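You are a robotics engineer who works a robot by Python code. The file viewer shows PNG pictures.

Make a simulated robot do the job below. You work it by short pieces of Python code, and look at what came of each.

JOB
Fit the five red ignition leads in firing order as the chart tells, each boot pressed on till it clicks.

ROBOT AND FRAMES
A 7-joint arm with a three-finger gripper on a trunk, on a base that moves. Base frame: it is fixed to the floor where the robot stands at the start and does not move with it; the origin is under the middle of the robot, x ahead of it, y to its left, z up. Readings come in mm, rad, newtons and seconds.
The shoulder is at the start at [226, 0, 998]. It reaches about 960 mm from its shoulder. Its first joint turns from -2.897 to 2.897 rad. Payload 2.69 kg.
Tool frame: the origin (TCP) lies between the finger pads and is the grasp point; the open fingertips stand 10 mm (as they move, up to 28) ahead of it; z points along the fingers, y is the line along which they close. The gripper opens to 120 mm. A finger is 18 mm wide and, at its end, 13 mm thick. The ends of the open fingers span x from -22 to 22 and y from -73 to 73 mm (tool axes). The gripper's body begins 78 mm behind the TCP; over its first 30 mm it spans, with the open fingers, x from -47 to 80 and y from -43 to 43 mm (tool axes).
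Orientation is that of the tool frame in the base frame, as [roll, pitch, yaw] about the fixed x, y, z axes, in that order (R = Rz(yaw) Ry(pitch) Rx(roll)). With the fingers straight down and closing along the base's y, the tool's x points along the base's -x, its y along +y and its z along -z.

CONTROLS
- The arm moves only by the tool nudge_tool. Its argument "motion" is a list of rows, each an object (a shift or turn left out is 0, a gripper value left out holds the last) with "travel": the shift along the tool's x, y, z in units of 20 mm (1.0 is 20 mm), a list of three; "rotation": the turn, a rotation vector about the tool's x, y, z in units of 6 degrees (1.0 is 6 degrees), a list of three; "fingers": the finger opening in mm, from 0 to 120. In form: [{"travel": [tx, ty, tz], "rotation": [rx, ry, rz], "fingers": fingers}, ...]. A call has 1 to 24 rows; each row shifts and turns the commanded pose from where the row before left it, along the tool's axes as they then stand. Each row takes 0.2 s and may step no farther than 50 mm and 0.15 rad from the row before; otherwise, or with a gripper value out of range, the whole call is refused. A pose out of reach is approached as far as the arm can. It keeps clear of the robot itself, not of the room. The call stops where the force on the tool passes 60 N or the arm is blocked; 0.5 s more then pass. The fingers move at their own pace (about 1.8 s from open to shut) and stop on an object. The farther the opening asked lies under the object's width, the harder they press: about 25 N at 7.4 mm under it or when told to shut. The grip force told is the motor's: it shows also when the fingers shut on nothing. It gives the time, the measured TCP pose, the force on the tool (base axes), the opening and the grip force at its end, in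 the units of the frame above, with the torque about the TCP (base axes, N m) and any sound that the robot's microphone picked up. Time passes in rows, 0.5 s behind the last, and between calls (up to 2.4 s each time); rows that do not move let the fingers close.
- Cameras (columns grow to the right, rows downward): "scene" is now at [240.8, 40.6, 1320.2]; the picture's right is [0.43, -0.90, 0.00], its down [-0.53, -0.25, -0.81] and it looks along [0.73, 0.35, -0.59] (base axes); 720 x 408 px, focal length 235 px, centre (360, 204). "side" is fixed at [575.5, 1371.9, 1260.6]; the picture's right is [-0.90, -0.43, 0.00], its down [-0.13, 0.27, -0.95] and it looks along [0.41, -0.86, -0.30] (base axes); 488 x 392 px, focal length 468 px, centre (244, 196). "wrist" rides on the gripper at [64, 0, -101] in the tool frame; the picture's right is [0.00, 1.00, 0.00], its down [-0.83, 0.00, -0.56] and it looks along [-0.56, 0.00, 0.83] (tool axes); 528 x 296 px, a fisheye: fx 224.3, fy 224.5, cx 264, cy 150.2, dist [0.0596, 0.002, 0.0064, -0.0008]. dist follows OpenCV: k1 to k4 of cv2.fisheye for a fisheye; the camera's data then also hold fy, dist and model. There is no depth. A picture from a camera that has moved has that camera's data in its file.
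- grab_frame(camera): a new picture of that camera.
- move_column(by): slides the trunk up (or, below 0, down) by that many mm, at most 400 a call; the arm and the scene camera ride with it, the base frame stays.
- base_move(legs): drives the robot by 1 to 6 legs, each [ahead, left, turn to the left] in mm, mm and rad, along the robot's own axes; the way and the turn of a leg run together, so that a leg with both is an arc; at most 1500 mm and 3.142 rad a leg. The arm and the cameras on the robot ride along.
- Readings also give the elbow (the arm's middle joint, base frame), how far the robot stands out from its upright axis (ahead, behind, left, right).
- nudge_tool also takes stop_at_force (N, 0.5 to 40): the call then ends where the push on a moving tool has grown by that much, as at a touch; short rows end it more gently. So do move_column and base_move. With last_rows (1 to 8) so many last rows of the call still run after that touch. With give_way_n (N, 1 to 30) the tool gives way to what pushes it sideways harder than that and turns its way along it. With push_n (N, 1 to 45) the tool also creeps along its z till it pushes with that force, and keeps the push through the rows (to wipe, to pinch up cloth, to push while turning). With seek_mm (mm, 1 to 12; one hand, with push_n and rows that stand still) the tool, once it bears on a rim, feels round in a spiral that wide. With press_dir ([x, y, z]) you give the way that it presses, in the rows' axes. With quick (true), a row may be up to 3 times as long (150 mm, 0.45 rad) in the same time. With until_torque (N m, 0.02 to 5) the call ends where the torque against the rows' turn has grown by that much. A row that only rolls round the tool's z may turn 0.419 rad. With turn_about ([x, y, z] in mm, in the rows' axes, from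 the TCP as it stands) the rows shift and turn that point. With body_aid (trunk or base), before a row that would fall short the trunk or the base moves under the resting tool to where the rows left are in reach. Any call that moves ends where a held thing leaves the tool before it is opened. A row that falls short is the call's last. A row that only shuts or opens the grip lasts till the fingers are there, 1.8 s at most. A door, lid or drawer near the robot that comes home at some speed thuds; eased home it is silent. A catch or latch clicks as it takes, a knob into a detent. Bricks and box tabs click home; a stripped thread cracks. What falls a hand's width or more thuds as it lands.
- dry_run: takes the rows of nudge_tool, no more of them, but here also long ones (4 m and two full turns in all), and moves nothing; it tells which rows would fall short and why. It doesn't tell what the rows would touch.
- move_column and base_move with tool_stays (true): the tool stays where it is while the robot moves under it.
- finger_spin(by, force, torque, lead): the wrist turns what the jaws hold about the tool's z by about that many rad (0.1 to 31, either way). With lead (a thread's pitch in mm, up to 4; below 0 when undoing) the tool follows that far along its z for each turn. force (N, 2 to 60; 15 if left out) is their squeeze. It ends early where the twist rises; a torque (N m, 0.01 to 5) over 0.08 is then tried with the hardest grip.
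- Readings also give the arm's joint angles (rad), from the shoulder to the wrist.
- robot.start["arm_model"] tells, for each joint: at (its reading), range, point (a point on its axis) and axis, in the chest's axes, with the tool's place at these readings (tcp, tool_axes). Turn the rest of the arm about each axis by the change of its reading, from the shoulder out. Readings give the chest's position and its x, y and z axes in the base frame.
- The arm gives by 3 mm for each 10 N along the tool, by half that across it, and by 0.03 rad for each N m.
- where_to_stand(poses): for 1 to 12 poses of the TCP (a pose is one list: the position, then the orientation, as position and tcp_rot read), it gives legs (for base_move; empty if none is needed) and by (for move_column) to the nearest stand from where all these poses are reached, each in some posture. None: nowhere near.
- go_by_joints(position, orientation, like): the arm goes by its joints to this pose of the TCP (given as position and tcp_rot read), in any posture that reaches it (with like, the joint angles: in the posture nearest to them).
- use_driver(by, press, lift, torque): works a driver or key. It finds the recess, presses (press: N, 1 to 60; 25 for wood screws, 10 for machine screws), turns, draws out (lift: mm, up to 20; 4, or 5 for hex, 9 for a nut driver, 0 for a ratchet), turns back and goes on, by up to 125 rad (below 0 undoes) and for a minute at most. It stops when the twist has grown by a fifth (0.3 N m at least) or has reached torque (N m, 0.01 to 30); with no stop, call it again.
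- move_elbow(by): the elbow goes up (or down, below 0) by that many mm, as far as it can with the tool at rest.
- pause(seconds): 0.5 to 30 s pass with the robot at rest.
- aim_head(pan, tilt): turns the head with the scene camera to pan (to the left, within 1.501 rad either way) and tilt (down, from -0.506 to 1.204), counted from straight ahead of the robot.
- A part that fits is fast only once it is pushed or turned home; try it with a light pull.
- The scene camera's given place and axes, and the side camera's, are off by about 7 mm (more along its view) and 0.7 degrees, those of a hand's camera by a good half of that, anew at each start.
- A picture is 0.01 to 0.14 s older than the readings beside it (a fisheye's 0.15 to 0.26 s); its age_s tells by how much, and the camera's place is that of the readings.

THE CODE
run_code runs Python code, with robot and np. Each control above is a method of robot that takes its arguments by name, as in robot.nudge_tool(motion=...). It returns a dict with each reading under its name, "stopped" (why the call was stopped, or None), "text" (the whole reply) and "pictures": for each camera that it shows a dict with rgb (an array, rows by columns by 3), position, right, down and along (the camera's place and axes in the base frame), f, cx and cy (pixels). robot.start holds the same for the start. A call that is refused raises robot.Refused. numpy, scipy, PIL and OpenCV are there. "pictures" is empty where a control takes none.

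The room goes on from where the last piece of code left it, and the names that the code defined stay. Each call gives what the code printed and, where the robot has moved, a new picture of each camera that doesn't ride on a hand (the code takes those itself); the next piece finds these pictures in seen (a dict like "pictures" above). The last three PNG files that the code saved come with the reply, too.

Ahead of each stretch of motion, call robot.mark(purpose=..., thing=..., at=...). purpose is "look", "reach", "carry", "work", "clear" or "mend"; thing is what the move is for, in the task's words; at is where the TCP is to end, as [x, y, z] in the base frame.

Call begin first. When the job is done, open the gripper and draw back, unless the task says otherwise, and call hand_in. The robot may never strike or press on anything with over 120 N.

Request:
begin()

```text
The code runs in /workdir/runs/start0.
time_s: 0.0
position: [669.1, -160.3, 1000.9]
tcp_rot: [-3.141, -0.001, 3.141]
contact_force: [0.1, 0.6, -0.4]
ft_torque: [-0.01, 0.0, -0.01]
width: 119.9
grasp_force: 0.2
joint angles: [-0.555, 1.864, 1.203, 1.7, 1.215, 1.88, 1.887]
elbow: [531.3, 153.4, 1112.8]
trunk travel left (down, up): [-575.0, 38.0]
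robot x, y, heading: [-1.4, -4.1, 0.004]
stands out: [717.0, 306.0, 306.0, 306.0]
chest position: [126.4, -0.6, 998.5]
chest axes: [[1.0, 0.0, 0.0], [0.0, 1.0, 0.0], [0.0, 0.0, 1.0]]
head pan, tilt: [0.447, 0.632]
at 0 s; pictures: scene, side
```

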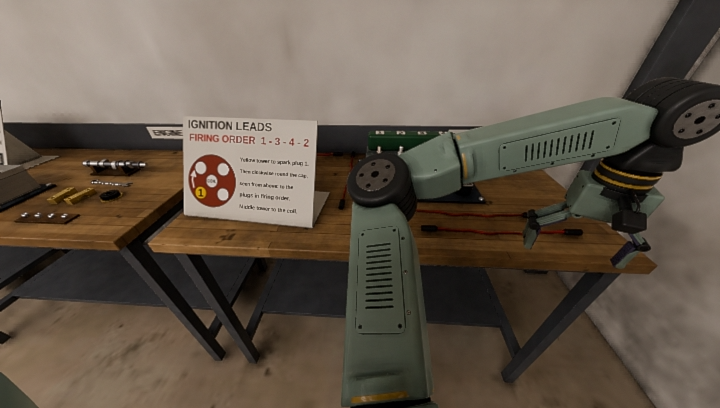

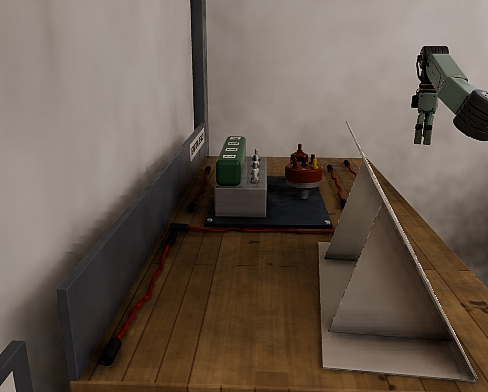

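```python
import numpy as np, cv2, json
from PIL import Image
print(robot.start.keys())
print(robot.start['arm_model'])
print(robot.start['text'])
def save(img,name,scale=1,crop=None):
    a=img
    if crop: a=a[crop[1]:crop[3],crop[0]:crop[2]]
    if scale!=1: a=cv2.resize(a,None,fx=scale,fy=scale,interpolation=cv2.INTER_CUBIC)
    Image.fromarray(a).save(name)
r=robot.grab_frame(camera='wrist')
print(r.keys())
w=r['pictures']['wrist']
print({k:v for k,v in w.items() if k!='rgb'})
save(w['rgb'],'w.png',2)
s=robot.grab_frame(camera='scene')['pictures']['scene']
print({k:v for k,v in s.items() if k!='rgb'})
save(s['rgb'],'s.png',4,(160,100,680,290))
d=robot.grab_frame(camera='side')['pictures']['side']
print({k:v for k,v in d.items() if k!='rgb'})
save(d['rgb'],'d.png',5,(150,110,400,280))
```

```text
dict_keys(['stopped', 'text', 'time_s', 'position', 'tcp_rot', 'contact_force', 'ft_torque', 'width', 'grasp_force', 'joint angles', 'elbow', 'trunk travel left (down, up)', 'robot x, y, heading', 'stands out', 'chest position', 'chest axes', 'head pan, tilt', 'pictures', 'arm_model'])
{'at': [-0.55571, 1.86401, 1.20288, 1.69995, 1.21545, 1.87955, 1.88705], 'range': [[-2.86234, 2.86234], [-1.15192, 2.16421], [-2.56563, 2.56563], [0.03491, 2.56563], [-2.86234, 2.86234], [-2.00713, 2.00713], [-3.00197, 3.00197]], 'point': [[100.0, 0.0, 100.0], [100.0, 0.0, 0.0], [187.8, 54.5, 31.2], [407.0, 151.9, 116.2], [471.4, 61.4, 162.9], [543.8, -160.2, 237.4], [543.8, -160.3, 167.4]], 'axis': [[0.0, 0.0, -1.0], [0.5276, -0.8495, 0.0], [0.8132, 0.5051, 0.2891], [0.4189, -0.1633, -0.8932], [0.2958, -0.9055, 0.3043], [0.9506, 0.3104, -0.0005], [-0.0003, -0.0006, -1.0]], 'slides': [False, False, False, False, False, False, False], 'tcp': [543.7, -160.4, 2.0], 'tool_axes': [[-1.0, 0.0007, 0.0003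], [0.0007, 1.0, -0.0006], [-0.0003, -0.0006, -1.0]]}
time_s: 0.0
position: [669.1, -160.3, 1000.9]
tcp_rot: [-3.141, -0.001, 3.141]
contact_force: [0.1, 0.6, -0.4]
ft_torque: [-0.01, 0.0, -0.01]
width: 119.9
grasp_force: 0.2
joint angles: [-0.555, 1.864, 1.203, 1.7, 1.215, 1.88, 1.887]
elbow: [531.3, 153.4, 1112.8]
trunk travel left (down, up): [-575.0, 38.0]
robot x, y, heading: [-1.4, -4.1, 0.004]
stands out: [717.0, 306.0, 306.0, 306.0]
chest position: [126.4, -0.6, 998.5]
chest axes: [[1.0, 0.0, 0.0], [0.0, 1.0, 0.0], [0.0, 0.0, 1.0]]
head pan, tilt: [0.447, 0.632]
dict_keys(['stopped', 'text', 'taken', 'pictures'])
{'position': array([ 605.8, -160. , 1102. ]), 'right': array([-2.8e-03,  1.0e+00,  7.0e-04]), 'down': array([0.8315, 0.002 , 0.5555]), 'along': array([ 0.5555,  0.0022, -0.8315]), 'f': 224.3, 'cx': 264.0, 'cy': 150.2, 'fy': 224.5, 'dist': array([ 0.0596,  0.002 ,  0.0064, -0.0008]), 'model': 'fisheye', 'age_s': 0.173}
{'position': array([ 240.8,   40.6, 1320.2]), 'right': array([ 0.4316, -0.9021,  0.    ]), 'down': array([-0.5327, -0.2549, -0.807 ]), 'along': array([ 0.728 ,  0.3483, -0.5905]), 'f': 235.2, 'cx': 360.0, 'cy': 204.0, 'age_s': 0.031}
{'position': array([ 575.5, 1371.9, 1260.6]), 'right': array([-0.9045, -0.4264,  0.    ]), 'down': array([-0.1283,  0.2721, -0.9537]), 'along': array([ 0.4066, -0.8626, -0.3008]), 'f': 468.2, 'cx': 244.0, 'cy': 196.0, 'age_s': 0.025}
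at 0 s; pictures: w.png, d.png
```

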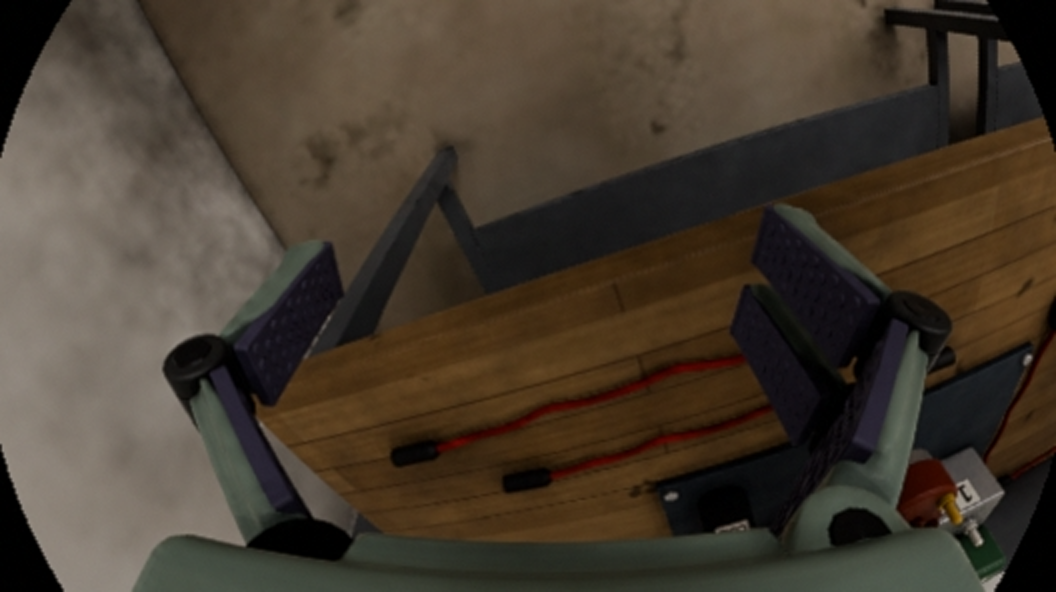

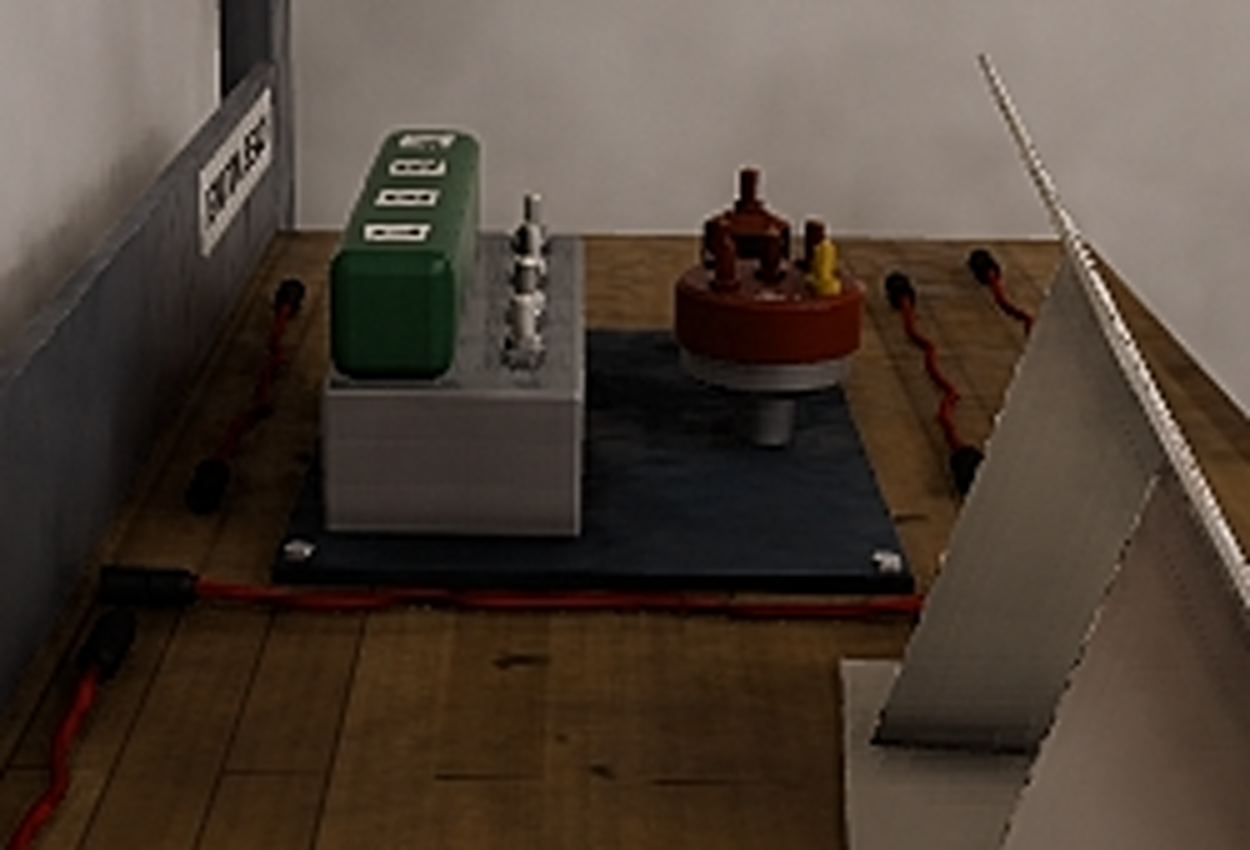

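View /workdir/runs/start0/s.png

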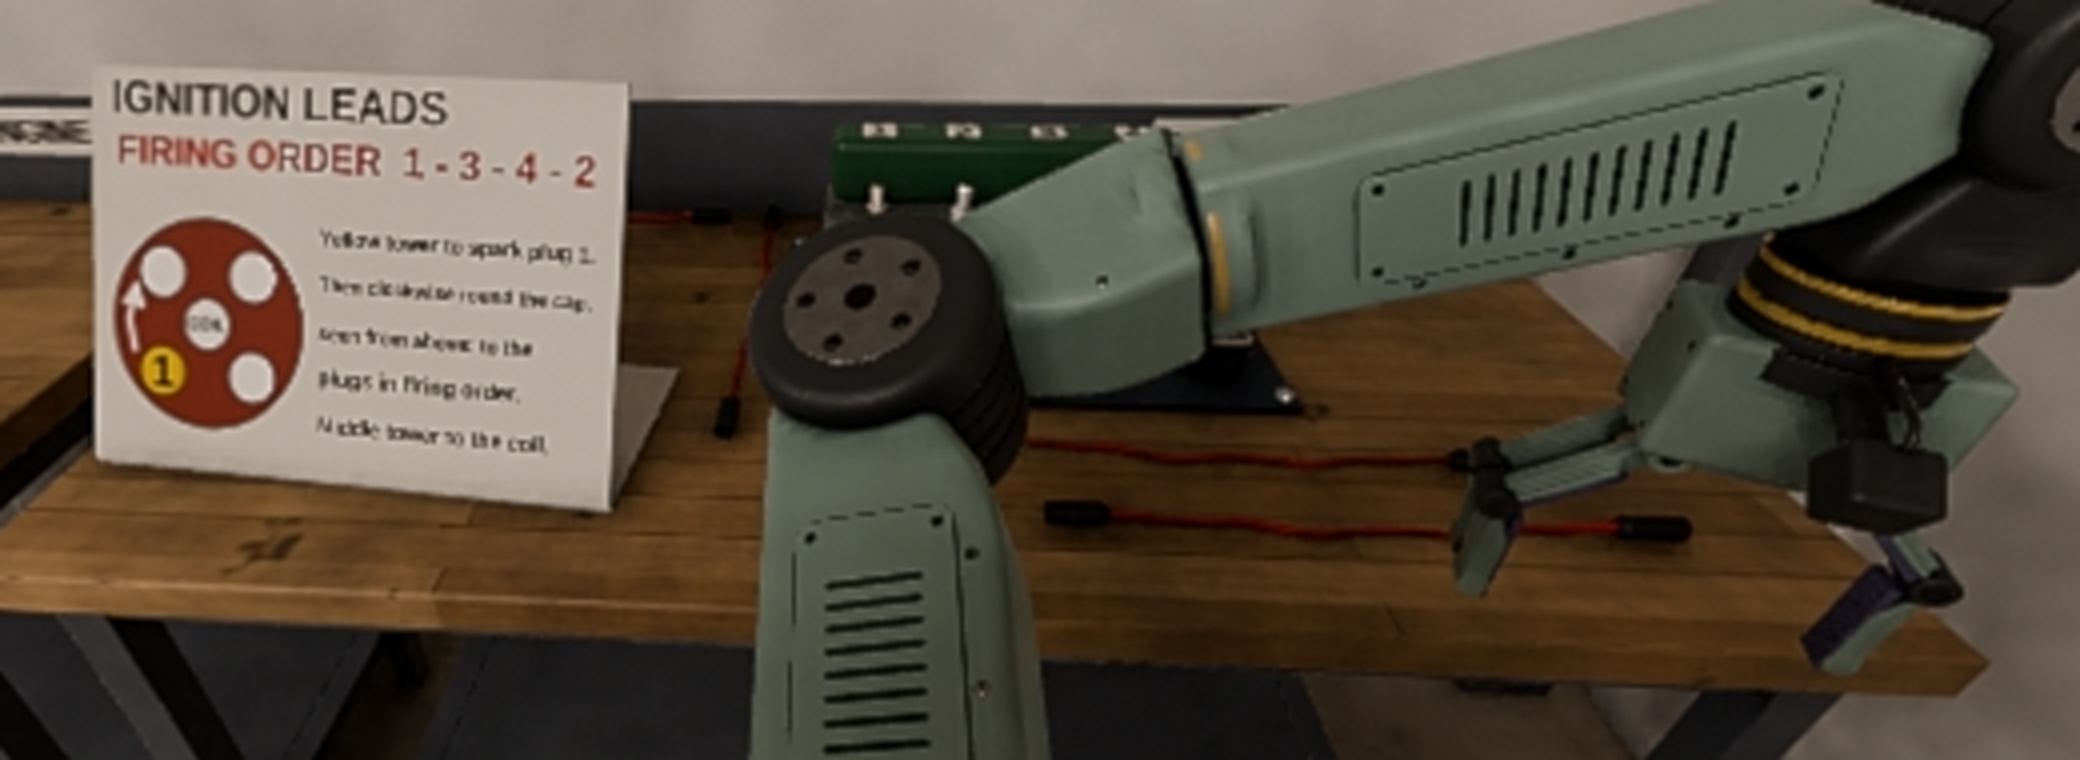

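```python
from scipy.spatial.transform import Rotation as Rot
np.set_printoptions(precision=2,suppress=True)
def ray(p,u,v):
    if p.get('model')=='fisheye':
        K=np.array([[p['f'],0,p['cx']],[0,p['fy'],p['cy']],[0,0,1.]])
        xd=(u-p['cx'])/p['f']; yd=(v-p['cy'])/p['fy']; td=np.hypot(xd,yd); t=td; k=p['dist']
        for i in range(30):
            f=t*(1+k[0]*t**2+k[1]*t**4+k[2]*t**6+k[3]*t**8)-td
            df=1+3*k[0]*t**2+5*k[1]*t**4+7*k[2]*t**6+9*k[3]*t**8
            t-=f/df
        c=np.array([np.sin(t)*xd/max(td,1e-9),np.sin(t)*yd/max(td,1e-9),np.cos(t)])
    else:
        c=np.array([(u-p['cx'])/p['f'],(v-p['cy'])/p['f'],1.])
    d=c[0]*np.array(p['right'])+c[1]*np.array(p['down'])+c[2]*np.array(p['along'])
    return np.array(p['position'],float),d/np.linalg.norm(d)
def proj(p,P):
    P=np.atleast_2d(np.array(P,float))-np.array(p['position'])
    x=P@p['right'];y=P@p['down'];z=P@p['along']
    if p.get('model')=='fisheye':
        r=np.hypot(x,y);t=np.arctan2(r,z);k=p['dist']
        td=t*(1+k[0]*t**2+k[1]*t**4+k[2]*t**6+k[3]*t**8)
        return np.stack([p['cx']+p['f']*td*x/np.maximum(r,1e-9),p['cy']+p['fy']*td*y/np.maximum(r,1e-9)],-1)
    return np.stack([p['cx']+p['f']*x/z,p['cy']+p['f']*y/z],-1)
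def onz(p,u,v,z):
    o,d=ray(p,u,v);return o+d*(z-o[2])/d[2]
def tri(*obs):
    A=np.zeros((3,3));b=np.zeros(3);rs=[ray(*o) for o in obs]
    for o,d in rs:
        M=np.eye(3)-np.outer(d,d);A+=M;b+=M@o
    P=np.linalg.solve(A,b)
    return P,[round(float(np.linalg.norm(np.cross(P-o,d))),1) for o,d in rs]
W0,S0,D0=w,s,d
sc=lambda u,v:(S0,160+u/4-.375,100+v/4-.375)
sd=lambda u,v:(D0,150+u/5-.4,110+v/5-.4)
wr=lambda u,v:(W0,u/2-.25,v/2-.25)
print('front lead right boot',tri(sc(1653,528),sd(983,265),wr(415,455)))
print('2nd lead right boot',tri(sd(900,290),wr(527,480)))
print('plate screw FR',tri(sc(1287,396),wr(670,496)))
print('plate screw FL',tri(sd(886,561),wr(1027,359)))
print('left lead far boot',tri(sc(772,216),sd(147,586)))
print('back-left boot',tri(sc(710,216),sd(108,645)))
print('plug1',tri(sc(877,186),sd(526,295)))
print('table corner',tri(sc(1988,662),wr(255,415)))
print('yellow',tri(sd(826,242),wr(958,520)))
```

```text
front lead right boot (array([ 939.28, -274.52,  864.73]), [13.9, 5.6, 14.5])
2nd lead right boot (array([ 971.01, -160.59,  866.47]), [6.0, 6.0])
plate screw FR (array([935.51, -39.89, 905.68]), [1.5, 1.5])
plate screw FL (array([832.5 , 374.54, 877.14]), [2.5, 2.5])
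left lead far boot (array([1148.25,  512.8 ,  862.9 ]), [0.1, 0.1])
back-left boot (array([1123.55,  581.13,  861.6 ]), [2.0, 2.0])
plug1 (array([1031.76,  340.  ,  974.79]), [1.3, 1.3])
table corner (array([1020.39, -533.37,  761.34]), [16.4, 16.4])
yellow (array([915.14, 218.86, 987.47]), [1.9, 1.9])
at 0 s; pictures: none, as the robot has not moved
```

```python
def ortho(p,z,x0=650,x1=1450,y0=-600,y1=1100,res=1.5):
    xs=np.arange(x1,x0,-res);ys=np.arange(y1,y0,-res)
    X,Y=np.meshgrid(xs,ys,indexing='ij')
    P=np.stack([X.ravel(),Y.ravel(),np.full(X.size,z)],-1)
    uv=proj(p,P).reshape(X.shape+(2,)).astype(np.float32)
    im=cv2.remap(p['rgb'],uv[...,0],uv[...,1],cv2.INTER_CUBIC)
    im=np.clip(255*(im/255.)**0.7,0,255).astype(np.uint8).copy()
    st=100 if res>0.6 else 50
    for x in range(int(np.ceil(x0/st)*st),int(x1),st):
        r=int((x1-x)/res);cv2.line(im,(0,r),(12,r),(0,255,255),1);cv2.putText(im,str(x),(14,r+4),0,0.4,(0,255,255),1)
        for y in range(int(np.ceil(y0/st)*st),int(y1),st):
            c=int((y1-y)/res);cv2.drawMarker(im,(c,r),(0,255,255),cv2.MARKER_CROSS,5,1)
    for y in range(int(np.ceil(y0/st)*st),int(y1),st):
        c=int((y1-y)/res);cv2.putText(im,str(y),(c-12,12),0,0.4,(0,255,255),1)
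    return im
save(ortho(S0,860,x0=550),'o1.png');save(ortho(D0,860,x0=550),'o2.png');save(ortho(W0,860,x0=550),'o3.png')
```

```text
at 0 s; pictures: o1.png, o2.png, o3.png
```

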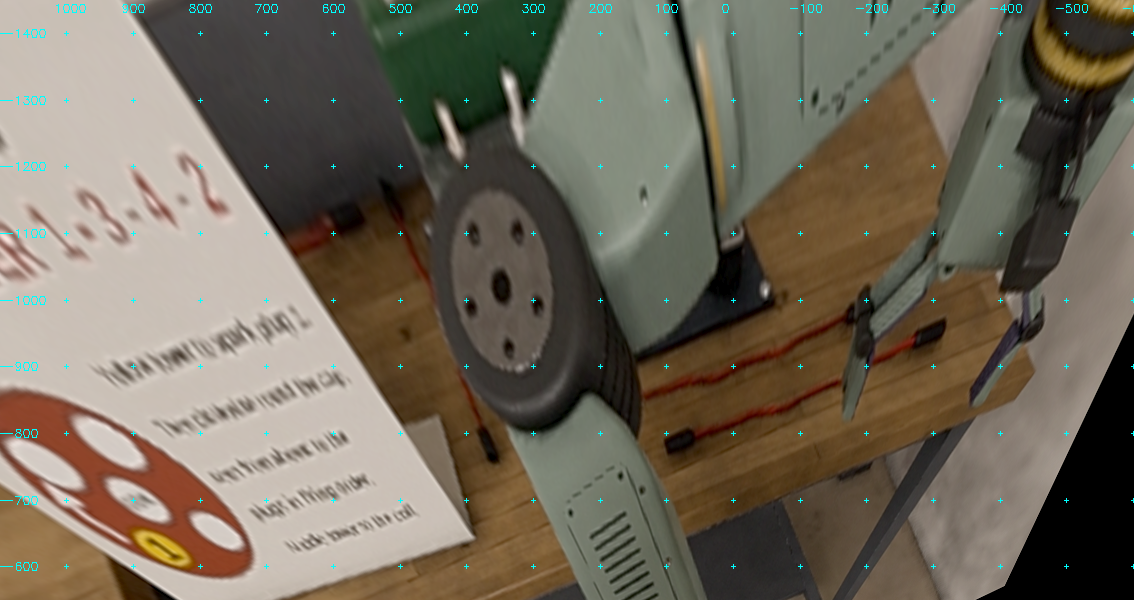

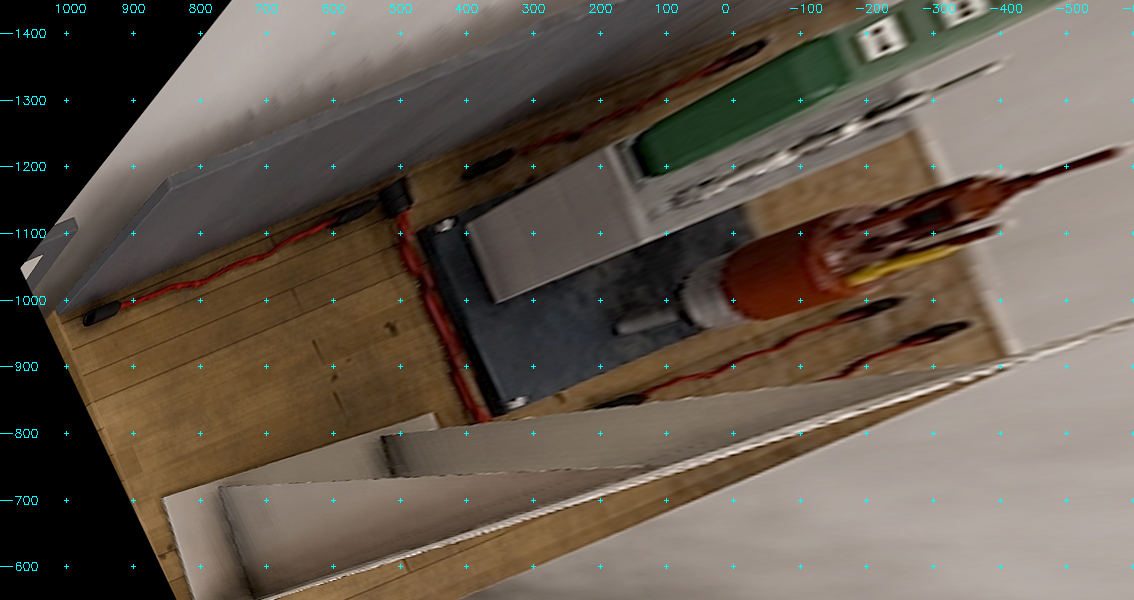

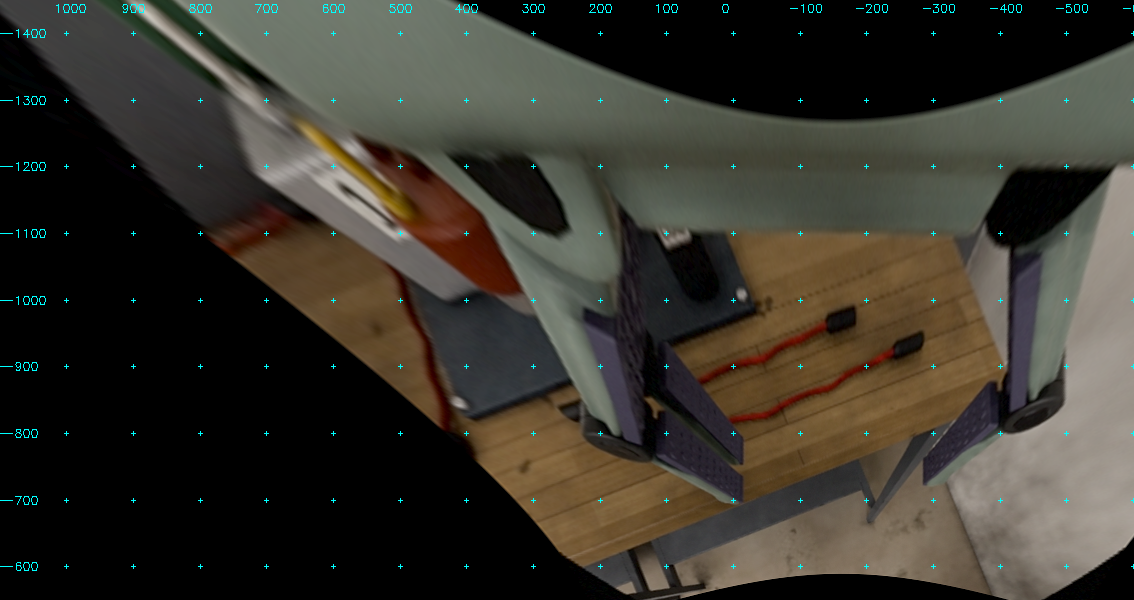

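```python
AM=robot.start['arm_model']
q0=np.array(AM['at']);QR=np.array(AM['range']);PT=np.array(AM['point']);AX=np.array(AM['axis']);AX/=np.linalg.norm(AX,axis=1)[:,None]
T0R=np.array(AM['tool_axes']).T;T0P=np.array(AM['tcp'])
def rv(a,t):
    K=np.array([[0,-a[2],a[1]],[a[2],0,-a[0]],[-a[1],a[0],0]]);return np.eye(3)+np.sin(t)*K+(1-np.cos(t))*K@K
def fk(q):
    R=np.eye(3);p=np.zeros(3);pts=[];axs=[]
    for i in range(7):
        pts.append(R@PT[i]+p);axs.append(R@AX[i])
        Ri=rv(AX[i],q[i]-q0[i]);pi=PT[i]-Ri@PT[i]
        p=R@pi+p;R=R@Ri
    return R@T0P+p,R@T0R,np.array(pts),np.array(axs)
p,R,pts,axs=fk(np.zeros(7));print(p,R,pts,axs,sep='\n')
# bench direction from wrist & side pictures
a=onz(*wr(415,455),858);b=onz(*wr(527,480),858);print(a,b)
e1=onz(*wr(400,335),850);e2=onz(*wr(1040,125),850);print(e1,e2,np.arctan2(-(e2-e1)[0],(e2-e1)[1]))
f1=onz(*sd(298,549),875);f2=onz(*sd(886,561),875);print(f1,f2,np.arctan2((f1-f2)[1],(f1-f2)[0]))
g1=onz(*wr(670,496),875);g2=onz(*wr(1027,359),875);print(g1,g2,np.arctan2(-(g2-g1)[0],(g2-g1)[1]))
save(np.clip(255*(D0['rgb']/255.)**0.6,0,255).astype(np.uint8),'d.png',10,(205,130,335,230))
save(np.clip(255*(W0['rgb']/255.)**0.6,0,255).astype(np.uint8),'w.png',5,(180,190,320,270))
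```

```text
[  99.93   -0.1  -955.32]
[[-1. -0.  0.]
 [-0.  1. -0.]
 [-0. -0. -1.]]
[[ 100.      0.    100.  ]
 [ 100.      0.      0.  ]
 [ 100.     -0.03 -107.95]
 [ 135.29   -0.02 -359.97]
 [ 100.01   -0.07 -475.18]
 [ 100.02   -0.08 -719.92]
 [  99.96   -0.09 -789.92]]
[[ 0.  0. -1.]
 [ 0. -1.  0.]
 [ 0.  0. -1.]
 [ 0. -1.  0.]
 [ 0.  0. -1.]
 [ 0. -1.  0.]
 [ 0. -0. -1.]]
[ 937.05 -261.85  858.  ] [ 972.88 -160.19  858.  ]
[ 804.28 -253.06  850.  ] [607.16 242.07 850.  ] 0.3788928853396455
[1092.73  467.49  875.  ] [836.93 364.65 875.  ] 0.3822662686259166
[983.56 -22.07 875.  ] [831.14 375.93 875.  ] 0.3657368210095973
at 0 s; pictures: d.png, w.png
```

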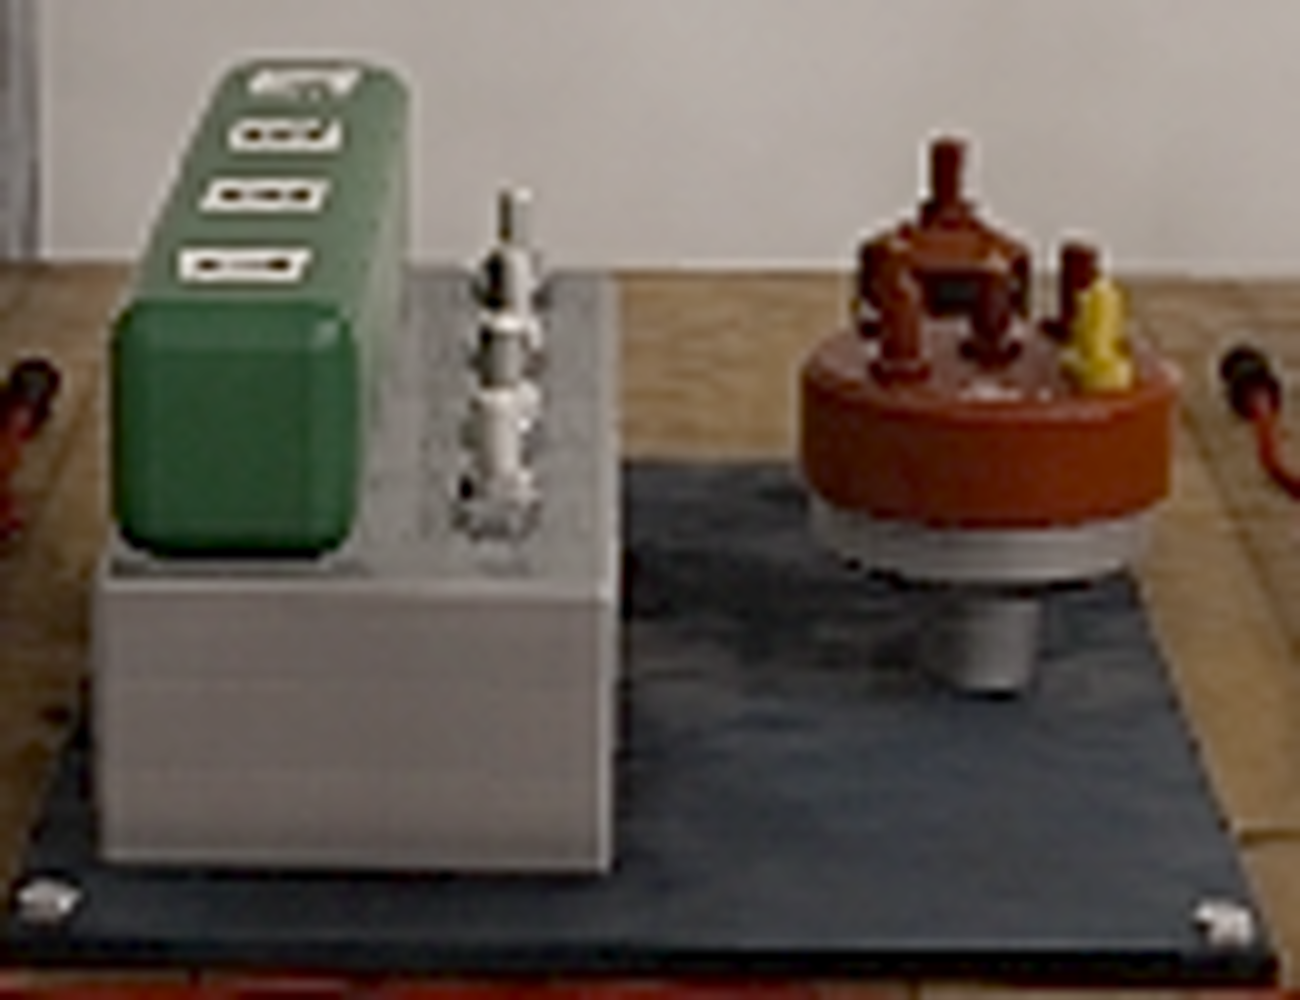

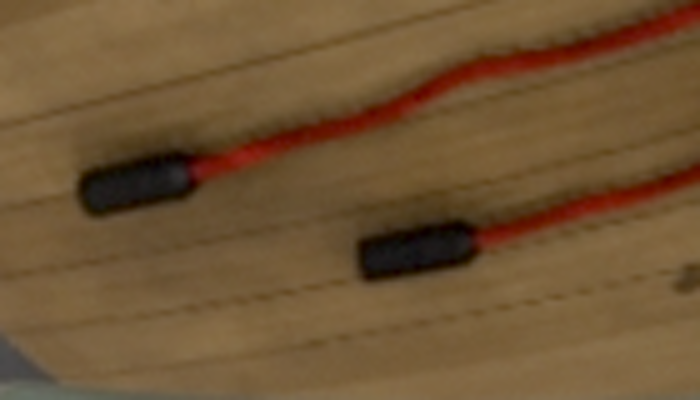

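```python
TH=0.375
RB=rv([0,0,1],TH)
B=lambda P:np.array(P,float)@RB      # base->bench
Wd=lambda P:np.array(P,float)@RB.T   # bench->base
def onv(p,u,v,vv,ax=1):
    o,d=ray(p,u,v);o=B(o);d=B(d);return o+d*(vv-o[ax])/d[ax]
sd2=lambda u,v:(D0,205+u/10-.45,130+v/10-.45)
print('plate corners',B(onz(*sd2(1275,955),868)),B(onz(*sd(273,572),868)),B(onz(*wr(655,485),868)),B(onz(*wr(1033,343),868)))
for n,uv in dict(blockFL=(610,868),blockBL=(102,860),dist=(985,680)).items(): print(n,B(onz(*sd2(*uv),868)))
vb=B(onz(*sd2(610,868),868))[1]
print('block top',onv(*sd2(612,595),vb),onv(*sd2(100,590),vb),'cover',onv(*sd2(115,305),vb-5),onv(*sd2(355,305),vb-5))
print('block far',B(onz(*sd2(612,272),935)))
vd=B(onz(*sd2(985,680),868))[1]
print('cap',onv(*sd2(802,372),vd),onv(*sd2(1178,375),vd))
print('towers',onv(*sd2(1103,275),vd+25),onv(*sd2(900,275),vd+25),onv(*sd2(995,262),vd),onv(*sd2(1078,245),vd-25))
print('coil base',B(onz(*wr(722,505),868)))
for vv in(-330,-350,-370):print('coil top',onv(*sd2(947,140),vv))
print('plug1',B(tri(sc(877,186),sd2(510,385))[0]),'plug2',B(tri(sc(963,186),sd2(510,315))[0]))
print('chart',B(tri(sc(630,83),sd(982,55))[0]),B(onz(*sc(611,511),850)),B(onz(*sc(678,368),850)),B(onz(*sd(841,660),852)))
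print('board',B(onz(D0,76,378,850)),onv(D0,65,290,B(onz(D0,76,378,850))[1]),B(onz(*sd(280,232),850)))
for n,uv in dict(Cfar=(147,586),Dr=(108,645),El=(207,485),Er=(290,295),Bl=(966,468),Br=(900,290),Ar=(983,265)).items(): print(n,B(onz(*sd(*uv),858)))
print('Dl',B(onz(D0,111,351,858)))
for n,uv in dict(Cfar=(772,216),Dr=(710,216),Cn=(727,417),Al=(1078,514),Ar=(1653,528)).items(): print(n,B(onz(*sc(*uv),858)))
print('front edge',B(e1),B(e2))
```

```text
plate corners [900.06  34.83 868.  ] [1198.22   47.54  868.  ] [ 891.28 -391.79  868.  ] [898.43  56.94 868.  ]
blockFL [1055.91  -14.28  868.  ]
blockBL [1180.82  -11.85  868.  ]
dist [ 955.96 -172.7   868.  ]
block top [1056.39  -14.28  937.8 ] [1180.31  -14.28  936.64] cover [1176.02  -19.28 1006.22] [1118.57  -19.28 1007.1 ]
block far [1064.09 -378.73  935.  ]
cap [1008.54 -172.7   954.52] [ 907.52 -172.7   955.33]
towers [ 931.03 -147.7   988.18] [ 984.09 -147.7   987.39] [ 957.74 -172.7   985.7 ] [ 933.77 -197.7   985.22]
coil base [ 969.88 -330.25  868.  ]
coil top [ 963.3  -330.    987.95]
coil top [ 962.23 -350.    984.04]
coil top [ 961.15 -370.    980.13]
plug1 [1082.63  -61.57  975.92] plug2 [1086.34 -141.63  975.76]
chart [ 895.56  116.07 1121.98] [752.13 128.52 850.  ] [948.16 113.11 850.  ] [937.52  97.77 852.  ]
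board [1290.38  569.65  850.  ] [1289.94  569.65  978.67] [1311.18 -753.67  850.  ]
Cfar [1259.07   43.88  858.  ]
Dr [1262.11  116.25  858.  ]
El [1256.42 -104.81  858.  ]
Er [1269.92 -518.51  858.  ]
Bl [ 848.52 -160.38  858.  ]
Br [ 841.07 -561.13  858.  ]
Ar [ 771.63 -641.88  858.  ]
Dl [1259.57  521.42  858.  ]
Cfar [1266.92   57.74  858.  ]
Dr [1261.72  130.49  858.  ]
Cn [865.31  56.47 858.  ]
Al [ 764.44 -215.2   858.  ]
Ar [ 778.66 -623.92  858.  ]
front edge [ 655.7  -530.06  850.  ] [653.63   2.87 850.  ]
at 0 s; pictures: none, as the robot has not moved
```

```python
def ik(P,R,qi,chestp,chestR,it=200):
    Pc=chestR.T@(P-chestp);Rc=chestR.T@R;q=np.array(qi,float)
    for i in range(it):
        p,Rr,pts,axs=fk(q)
        e=np.r_[(Pc-p)/300,Rot.from_matrix(Rc@Rr.T).as_rotvec()]
        if np.linalg.norm(e)<1e-4:break
        J=np.array([np.r_[np.cross(axs[k],p-pts[k])/300,axs[k]] for k in range(7)]).T
        dq=J.T@np.linalg.solve(J@J.T+1e-3*np.eye(6),e)
        n=np.abs(dq).max()
        if n>0.2:dq*=0.2/n
        q=np.clip(q+dq,QR[:,0],QR[:,1])
    return q,np.linalg.norm(e)
def Rpick(psi,beta,gam=0):
    # psi: bench heading of the boot's open end; beta: lean over the lead; gam: roll about the boot
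    a=np.array([np.cos(psi),np.sin(psi),0]);dn=rv(a,gam)@np.array([0,0,-1.])
    z=np.sin(beta)*a+np.cos(beta)*dn;x=-np.cos(beta)*a+np.sin(beta)*dn
    return np.stack([x,np.cross(z,x),z],1)
def Rput(psi,beta):
    h=np.array([np.cos(psi),np.sin(psi),0]);dn=np.array([0,0,-1.])
    z=np.cos(beta)*h+np.sin(beta)*dn;x=-np.cos(beta)*dn+np.sin(beta)*h
    return np.stack([x,np.cross(z,x),z],1)
rad=np.radians
def slerp(R0,R1,t): return Rot.from_rotvec(t*Rot.from_matrix(R1@R0.T).as_rotvec()).as_matrix()@R0
def follow(q,poses,cp,cR=np.eye(3),show=True):
    for name,P,R in poses:
        p0,R0,_,_=fk(q);p0=cR@p0+cp;R0=cR@R0;worst=0
        for t in np.linspace(0,1,16)[1:]:
            q,e=ik(p0+(np.array(P)-p0)*t,slerp(R0,R,t),q,cp,cR);worst=max(worst,e)
        pts=fk(q)[2]@cR.T+cp
        if show:print(name,q,'err %.3f'%worst,'elbow',pts[3].round(),'wrist',pts[5].round())
    return q
b=rad(15)
cp=np.array([170+126.4,-170,998.5])
follow(q0,[('Bl',(848,-150,880),Rpick(rad(90),b)),('up',(848,-150,1100),Rpick(rad(110),b)),('T3',(965,-135,1000),Rput(rad(-35),b)),('free',(750,-250,880),Rpick(rad(200),b)),('P3',(1070,-228,990),Rput(rad(22),b)),('Ar',(775,-600,880),Rpick(rad(270),b)),('T4',(965,-210,1000),Rput(rad(40),b)),('P4',(1070,-315,990),Rput(rad(50),b)),('TC',(940,-172,1000),Rput(rad(0),b))],cp)
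print()
follow(q0,[('Br',(843,-530,880),Rpick(rad(-90),b)),('T4',(965,-210,1000),Rput(rad(40),b))],cp)
```

```text
Bl [-0.92  1.91  1.51  1.94  1.37  1.73  0.56] err 0.000 elbow [ 631.   78. 1119.] wrist [ 848. -211. 1107.]
up [-0.85  2.16  1.32  1.49  1.05  2.01  0.46] err 0.092 elbow [ 616.   28. 1207.] wrist [ 878. -197. 1315.]
T3 [-1.39  1.35  1.26  2.09  1.69  0.64 -0.07] err 0.000 elbow [492. 172. 929.] wrist [ 779.   -5. 1061.]
free [-0.94  1.88  1.45  2.07  0.98  1.55 -1.48] err 0.000 elbow [ 627.   85. 1111.] wrist [ 807. -229. 1107.]
P3 [-0.57  2.13  1.89  1.86  2.44  1.38 -1.95] err 0.000 elbow [ 676.  -30. 1181.] wrist [ 859. -313. 1051.]
Ar [-0.03  2.16  1.86  1.65  0.94  1.03 -3.  ] err 0.000 elbow [ 702. -194. 1190.] wrist [ 775. -539. 1107.]
T4 [-0.55  2.16  1.79  2.03  2.23  1.84 -2.11] err 0.000 elbow [ 672.  -41. 1193.] wrist [ 791. -356. 1061.]
P4 [-0.04  1.96  1.98  1.28  2.27  1.88 -1.93] err 0.000 elbow [ 735. -189. 1123.] wrist [ 924. -489. 1051.]
TC [-1.25  2.14  1.57  2.41  2.68  1.02 -1.9 ] err 0.000 elbow [ 524.  107. 1193.] wrist [ 713. -172. 1061.]

Br [-0.18  1.52  1.24  1.62  1.57  1.64  3.  ] err 0.283 elbow [ 757. -138.  991.] wrist [ 843. -469. 1107.]
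T4 [-0.21  2.16  2.25  2.03  1.87  1.67  3.  ] err 1.013 elbow [ 706. -131. 1182.] wrist [ 774. -386.  935.]
at 0 s; pictures: none, as the robot has not moved
```

```python
LOG=[];PICS={}
ST=dict(robot.start)
def upd(r,quiet=False):
    global ST
    ST={k:v for k,v in r.items() if k!='pictures'};LOG.append(ST)
    P,R=pose()
    if not quiet:
        print('P',P.round(1),'z',R[:,2].round(3),'x',R[:,0].round(3),'F',B(r['contact_force']).round(1),'T',B(r['ft_torque']),'w',r['width'],'g',r['grasp_force'],'stop',r['stopped'])
        print('  q',r['joint angles'],'elbow',B(r['elbow']).round(),'chest',B(r['chest position']).round())
        known=('time_s','position','tcp_rot','contact_force','ft_torque','width','grasp_force','joint angles','elbow','trunk travel','robot x','stands out','chest','head pan')
        for l in r['text'].split('\n'):
            if not l.startswith(known):print('  >>',l)
    return r
def pose():
    return B(ST['position']),RB.T@Rot.from_euler('xyz',ST['tcp_rot']).as_matrix()
def toB(p):
    q=dict(p)
    for k in('position','right','down','along'):q[k]=B(p[k])
    return q
def shot(name,cam='wrist'):
    p=toB(robot.grab_frame(camera=cam)['pictures'][cam]);p['P'],p['R']=pose();p['width']=ST['width'];PICS[name]=p;return p
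def gam(a,g=0.65):return np.clip(255*(a/255.)**g,0,255).astype(np.uint8)
def show(p,fn,scale=2.5,crop=None,g=0.65,marks=None):
    a=gam(p['rgb'],g);x0=y0=0
    if crop:a=a[crop[1]:crop[3],crop[0]:crop[2]];x0,y0=crop[:2]
    a=cv2.resize(a,None,fx=scale,fy=scale,interpolation=cv2.INTER_CUBIC).copy()
    if marks is not None:
        for u,v in proj(p,marks):cv2.drawMarker(a,(int(round((u-x0+.5)*scale-.5)),int(round((v-y0+.5)*scale-.5))),(0,255,255),cv2.MARKER_CROSS,7,1)
    Image.fromarray(a).save(fn)
def mark(purpose,thing,at):robot.mark(purpose=purpose,thing=thing,at=[float(x) for x in Wd(at)])
PICS['w0']=toB(W0);PICS['w0']['P'],PICS['w0']['R']=pose();PICS['w0']['width']=119.9;PICS['s0']=toB(S0);PICS['d0']=toB(D0)
mark('reach','first ignition lead',(848,-150,880))
r=upd(robot.base_move(legs=[[199,-136,TH]]))
print(r['robot x, y, heading'],r['chest axes'],r['pictures'].keys())
r=upd(robot.aim_head(pan=0.0,tilt=0.6),True)
show(shot('w1'),'w.png');show(shot('s1','scene'),'s.png',4,(200,100,520,290))
```

```text
P [ 842.9 -325.8 1000.4] z [-0.  0. -1.] x [-1.  0.  0.] F [ 0.3 -0.4  0.1] T [-0.02  0.02  0.  ] w 119.9 g 0.2 stop None
  q [-0.555, 1.864, 1.203, 1.7, 1.215, 1.88, 1.887] elbow [ 706.  -13. 1114.] chest [ 299. -165.  998.]
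[224.0, -86.6, 0.376] [[0.9302, 0.3672, -0.0002], [-0.3672, 0.9302, 0.0], [0.0002, 0.0, 1.0]] dict_keys([])
at 3 s; pictures: scene, side, w.png, s.png
```

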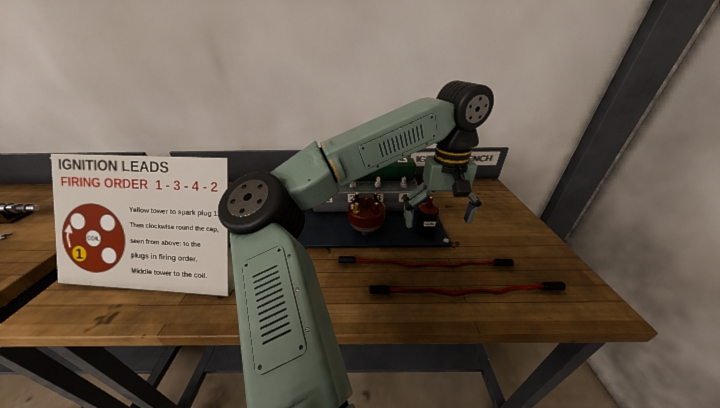

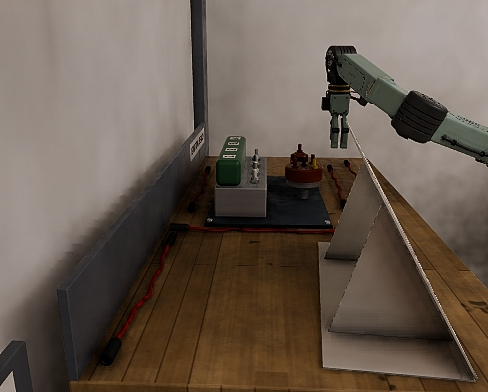

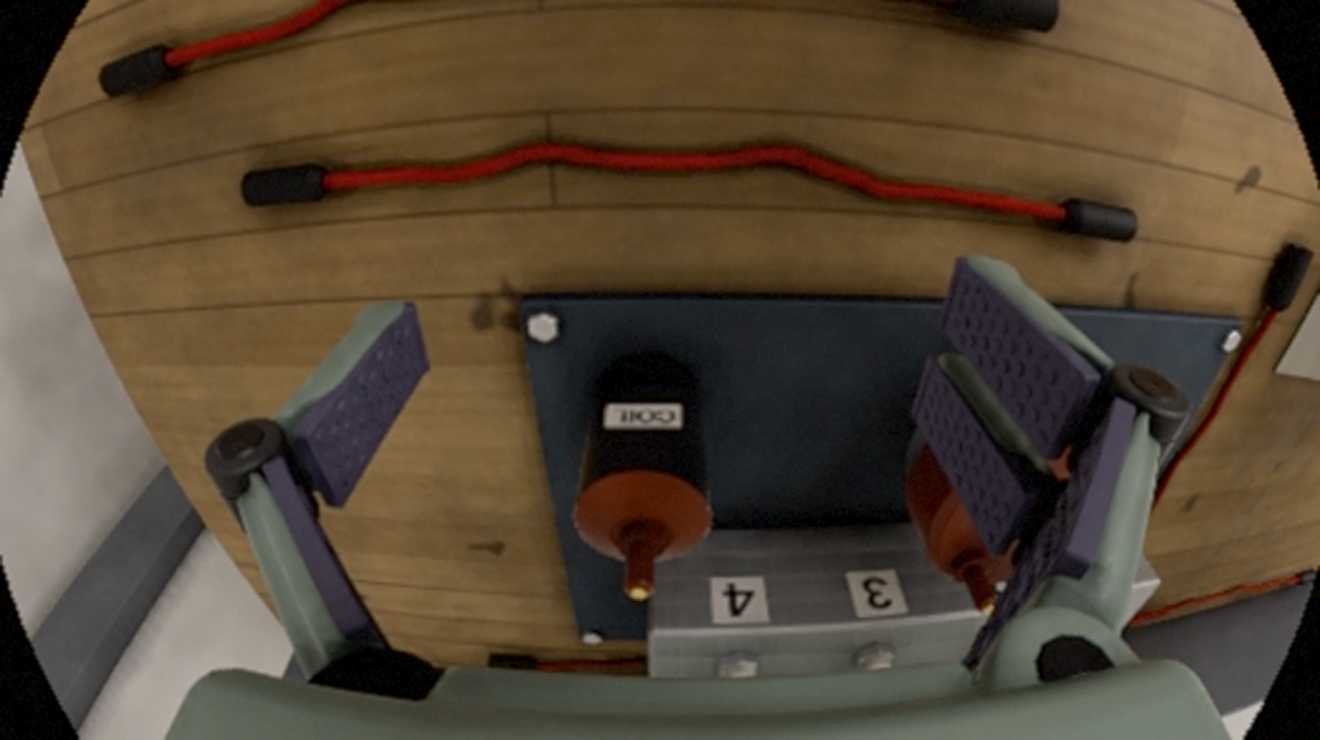

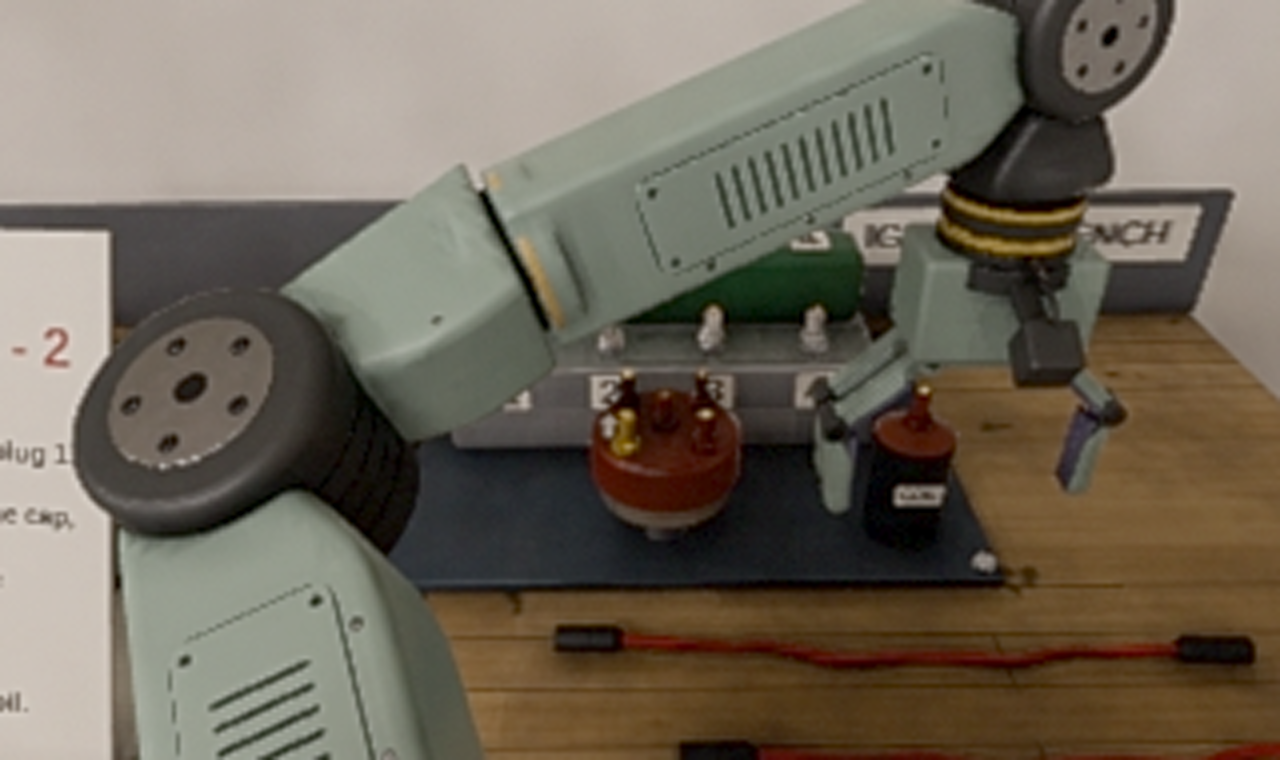

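```python
w1=lambda u,v:(PICS['w1'],(u+.5)/2.5-.5,(v+.5)/2.5-.5)
w0=lambda u,v:(PICS['w0'],(u+.5)/2-.5,(v+.5)/2-.5)
s1=lambda u,v:(PICS['s1'],200+(u+.5)/4-.5,100+(v+.5)/4-.5)
print('Ar',tri(w1(138,70),w0(415,455)))
print('Br',tri(w1(284,185),w0(527,480)),tri(w1(284,185),s1(1215,649)))
print('Bl',tri(w1(1100,219),s1(588,638)))
print('screwFR',tri(w1(542,326),w0(670,496)),tri(w1(542,326),s1(984,560)))
print('screwFL',tri(w1(1231,340),w0(1027,359)))
print('knot',tri(w1(1247,178),w0(1025,287)),tri(w1(483,314),w0(636,491)))
print('coil top',tri(w1(640,591),s1(924,391)))
for z in(855,858,861):
    print(z,[onz(*w1(*uv),z).round(1) for uv in[(1064,213),(1136,225),(243,187),(326,182)]])
show(PICS['w1'],'w.png',8,(400,60,528,140));show(PICS['w1'],'w2.png',8,(70,40,170,100))
show(shot('d1','side'),'d.png',10,(300,70,380,160))
```

```text
Ar (array([ 761.86, -575.65,  870.86]), [0.1, 0.1])
Br (array([ 829.95, -499.68,  870.73]), [1.2, 1.2]) (array([ 833.05, -520.14,  861.16]), [9.4, 9.4])
Bl (array([ 830.62, -129.39,  887.25]), [6.7, 6.7])
screwFR (array([ 904.33, -380.75,  876.59]), [0.0, 0.0]) (array([ 890.88, -384.77,  892.79]), [9.1, 9.1])
screwFL (array([899.4 ,  33.22, 881.28]), [0.3, 0.3])
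knot (array([802.36,   2.83, 868.01]), [0.6, 0.6]) (array([ 905.47, -413.07,  861.07]), [0.9, 0.9])
coil top (array([ 889.35, -330.79, 1025.93]), [1.8, 1.8])
855 [array([ 843.8, -117.7,  855. ]), array([844.4, -63.4, 855. ]), array([ 831.7, -539.4,  855. ]), array([ 834.7, -487.8,  855. ])]
858 [array([ 843. , -120.2,  858. ]), array([843.6, -66.6, 858. ]), array([ 831.1, -536.8,  858. ]), array([ 834.1, -485.8,  858. ])]
861 [array([ 842.2, -122.7,  861. ]), array([842.8, -69.8, 861. ]), array([ 830.4, -534.2,  861. ]), array([ 833.4, -483.9,  861. ])]
at 3 s; pictures: w.png, w2.png, d.png
```

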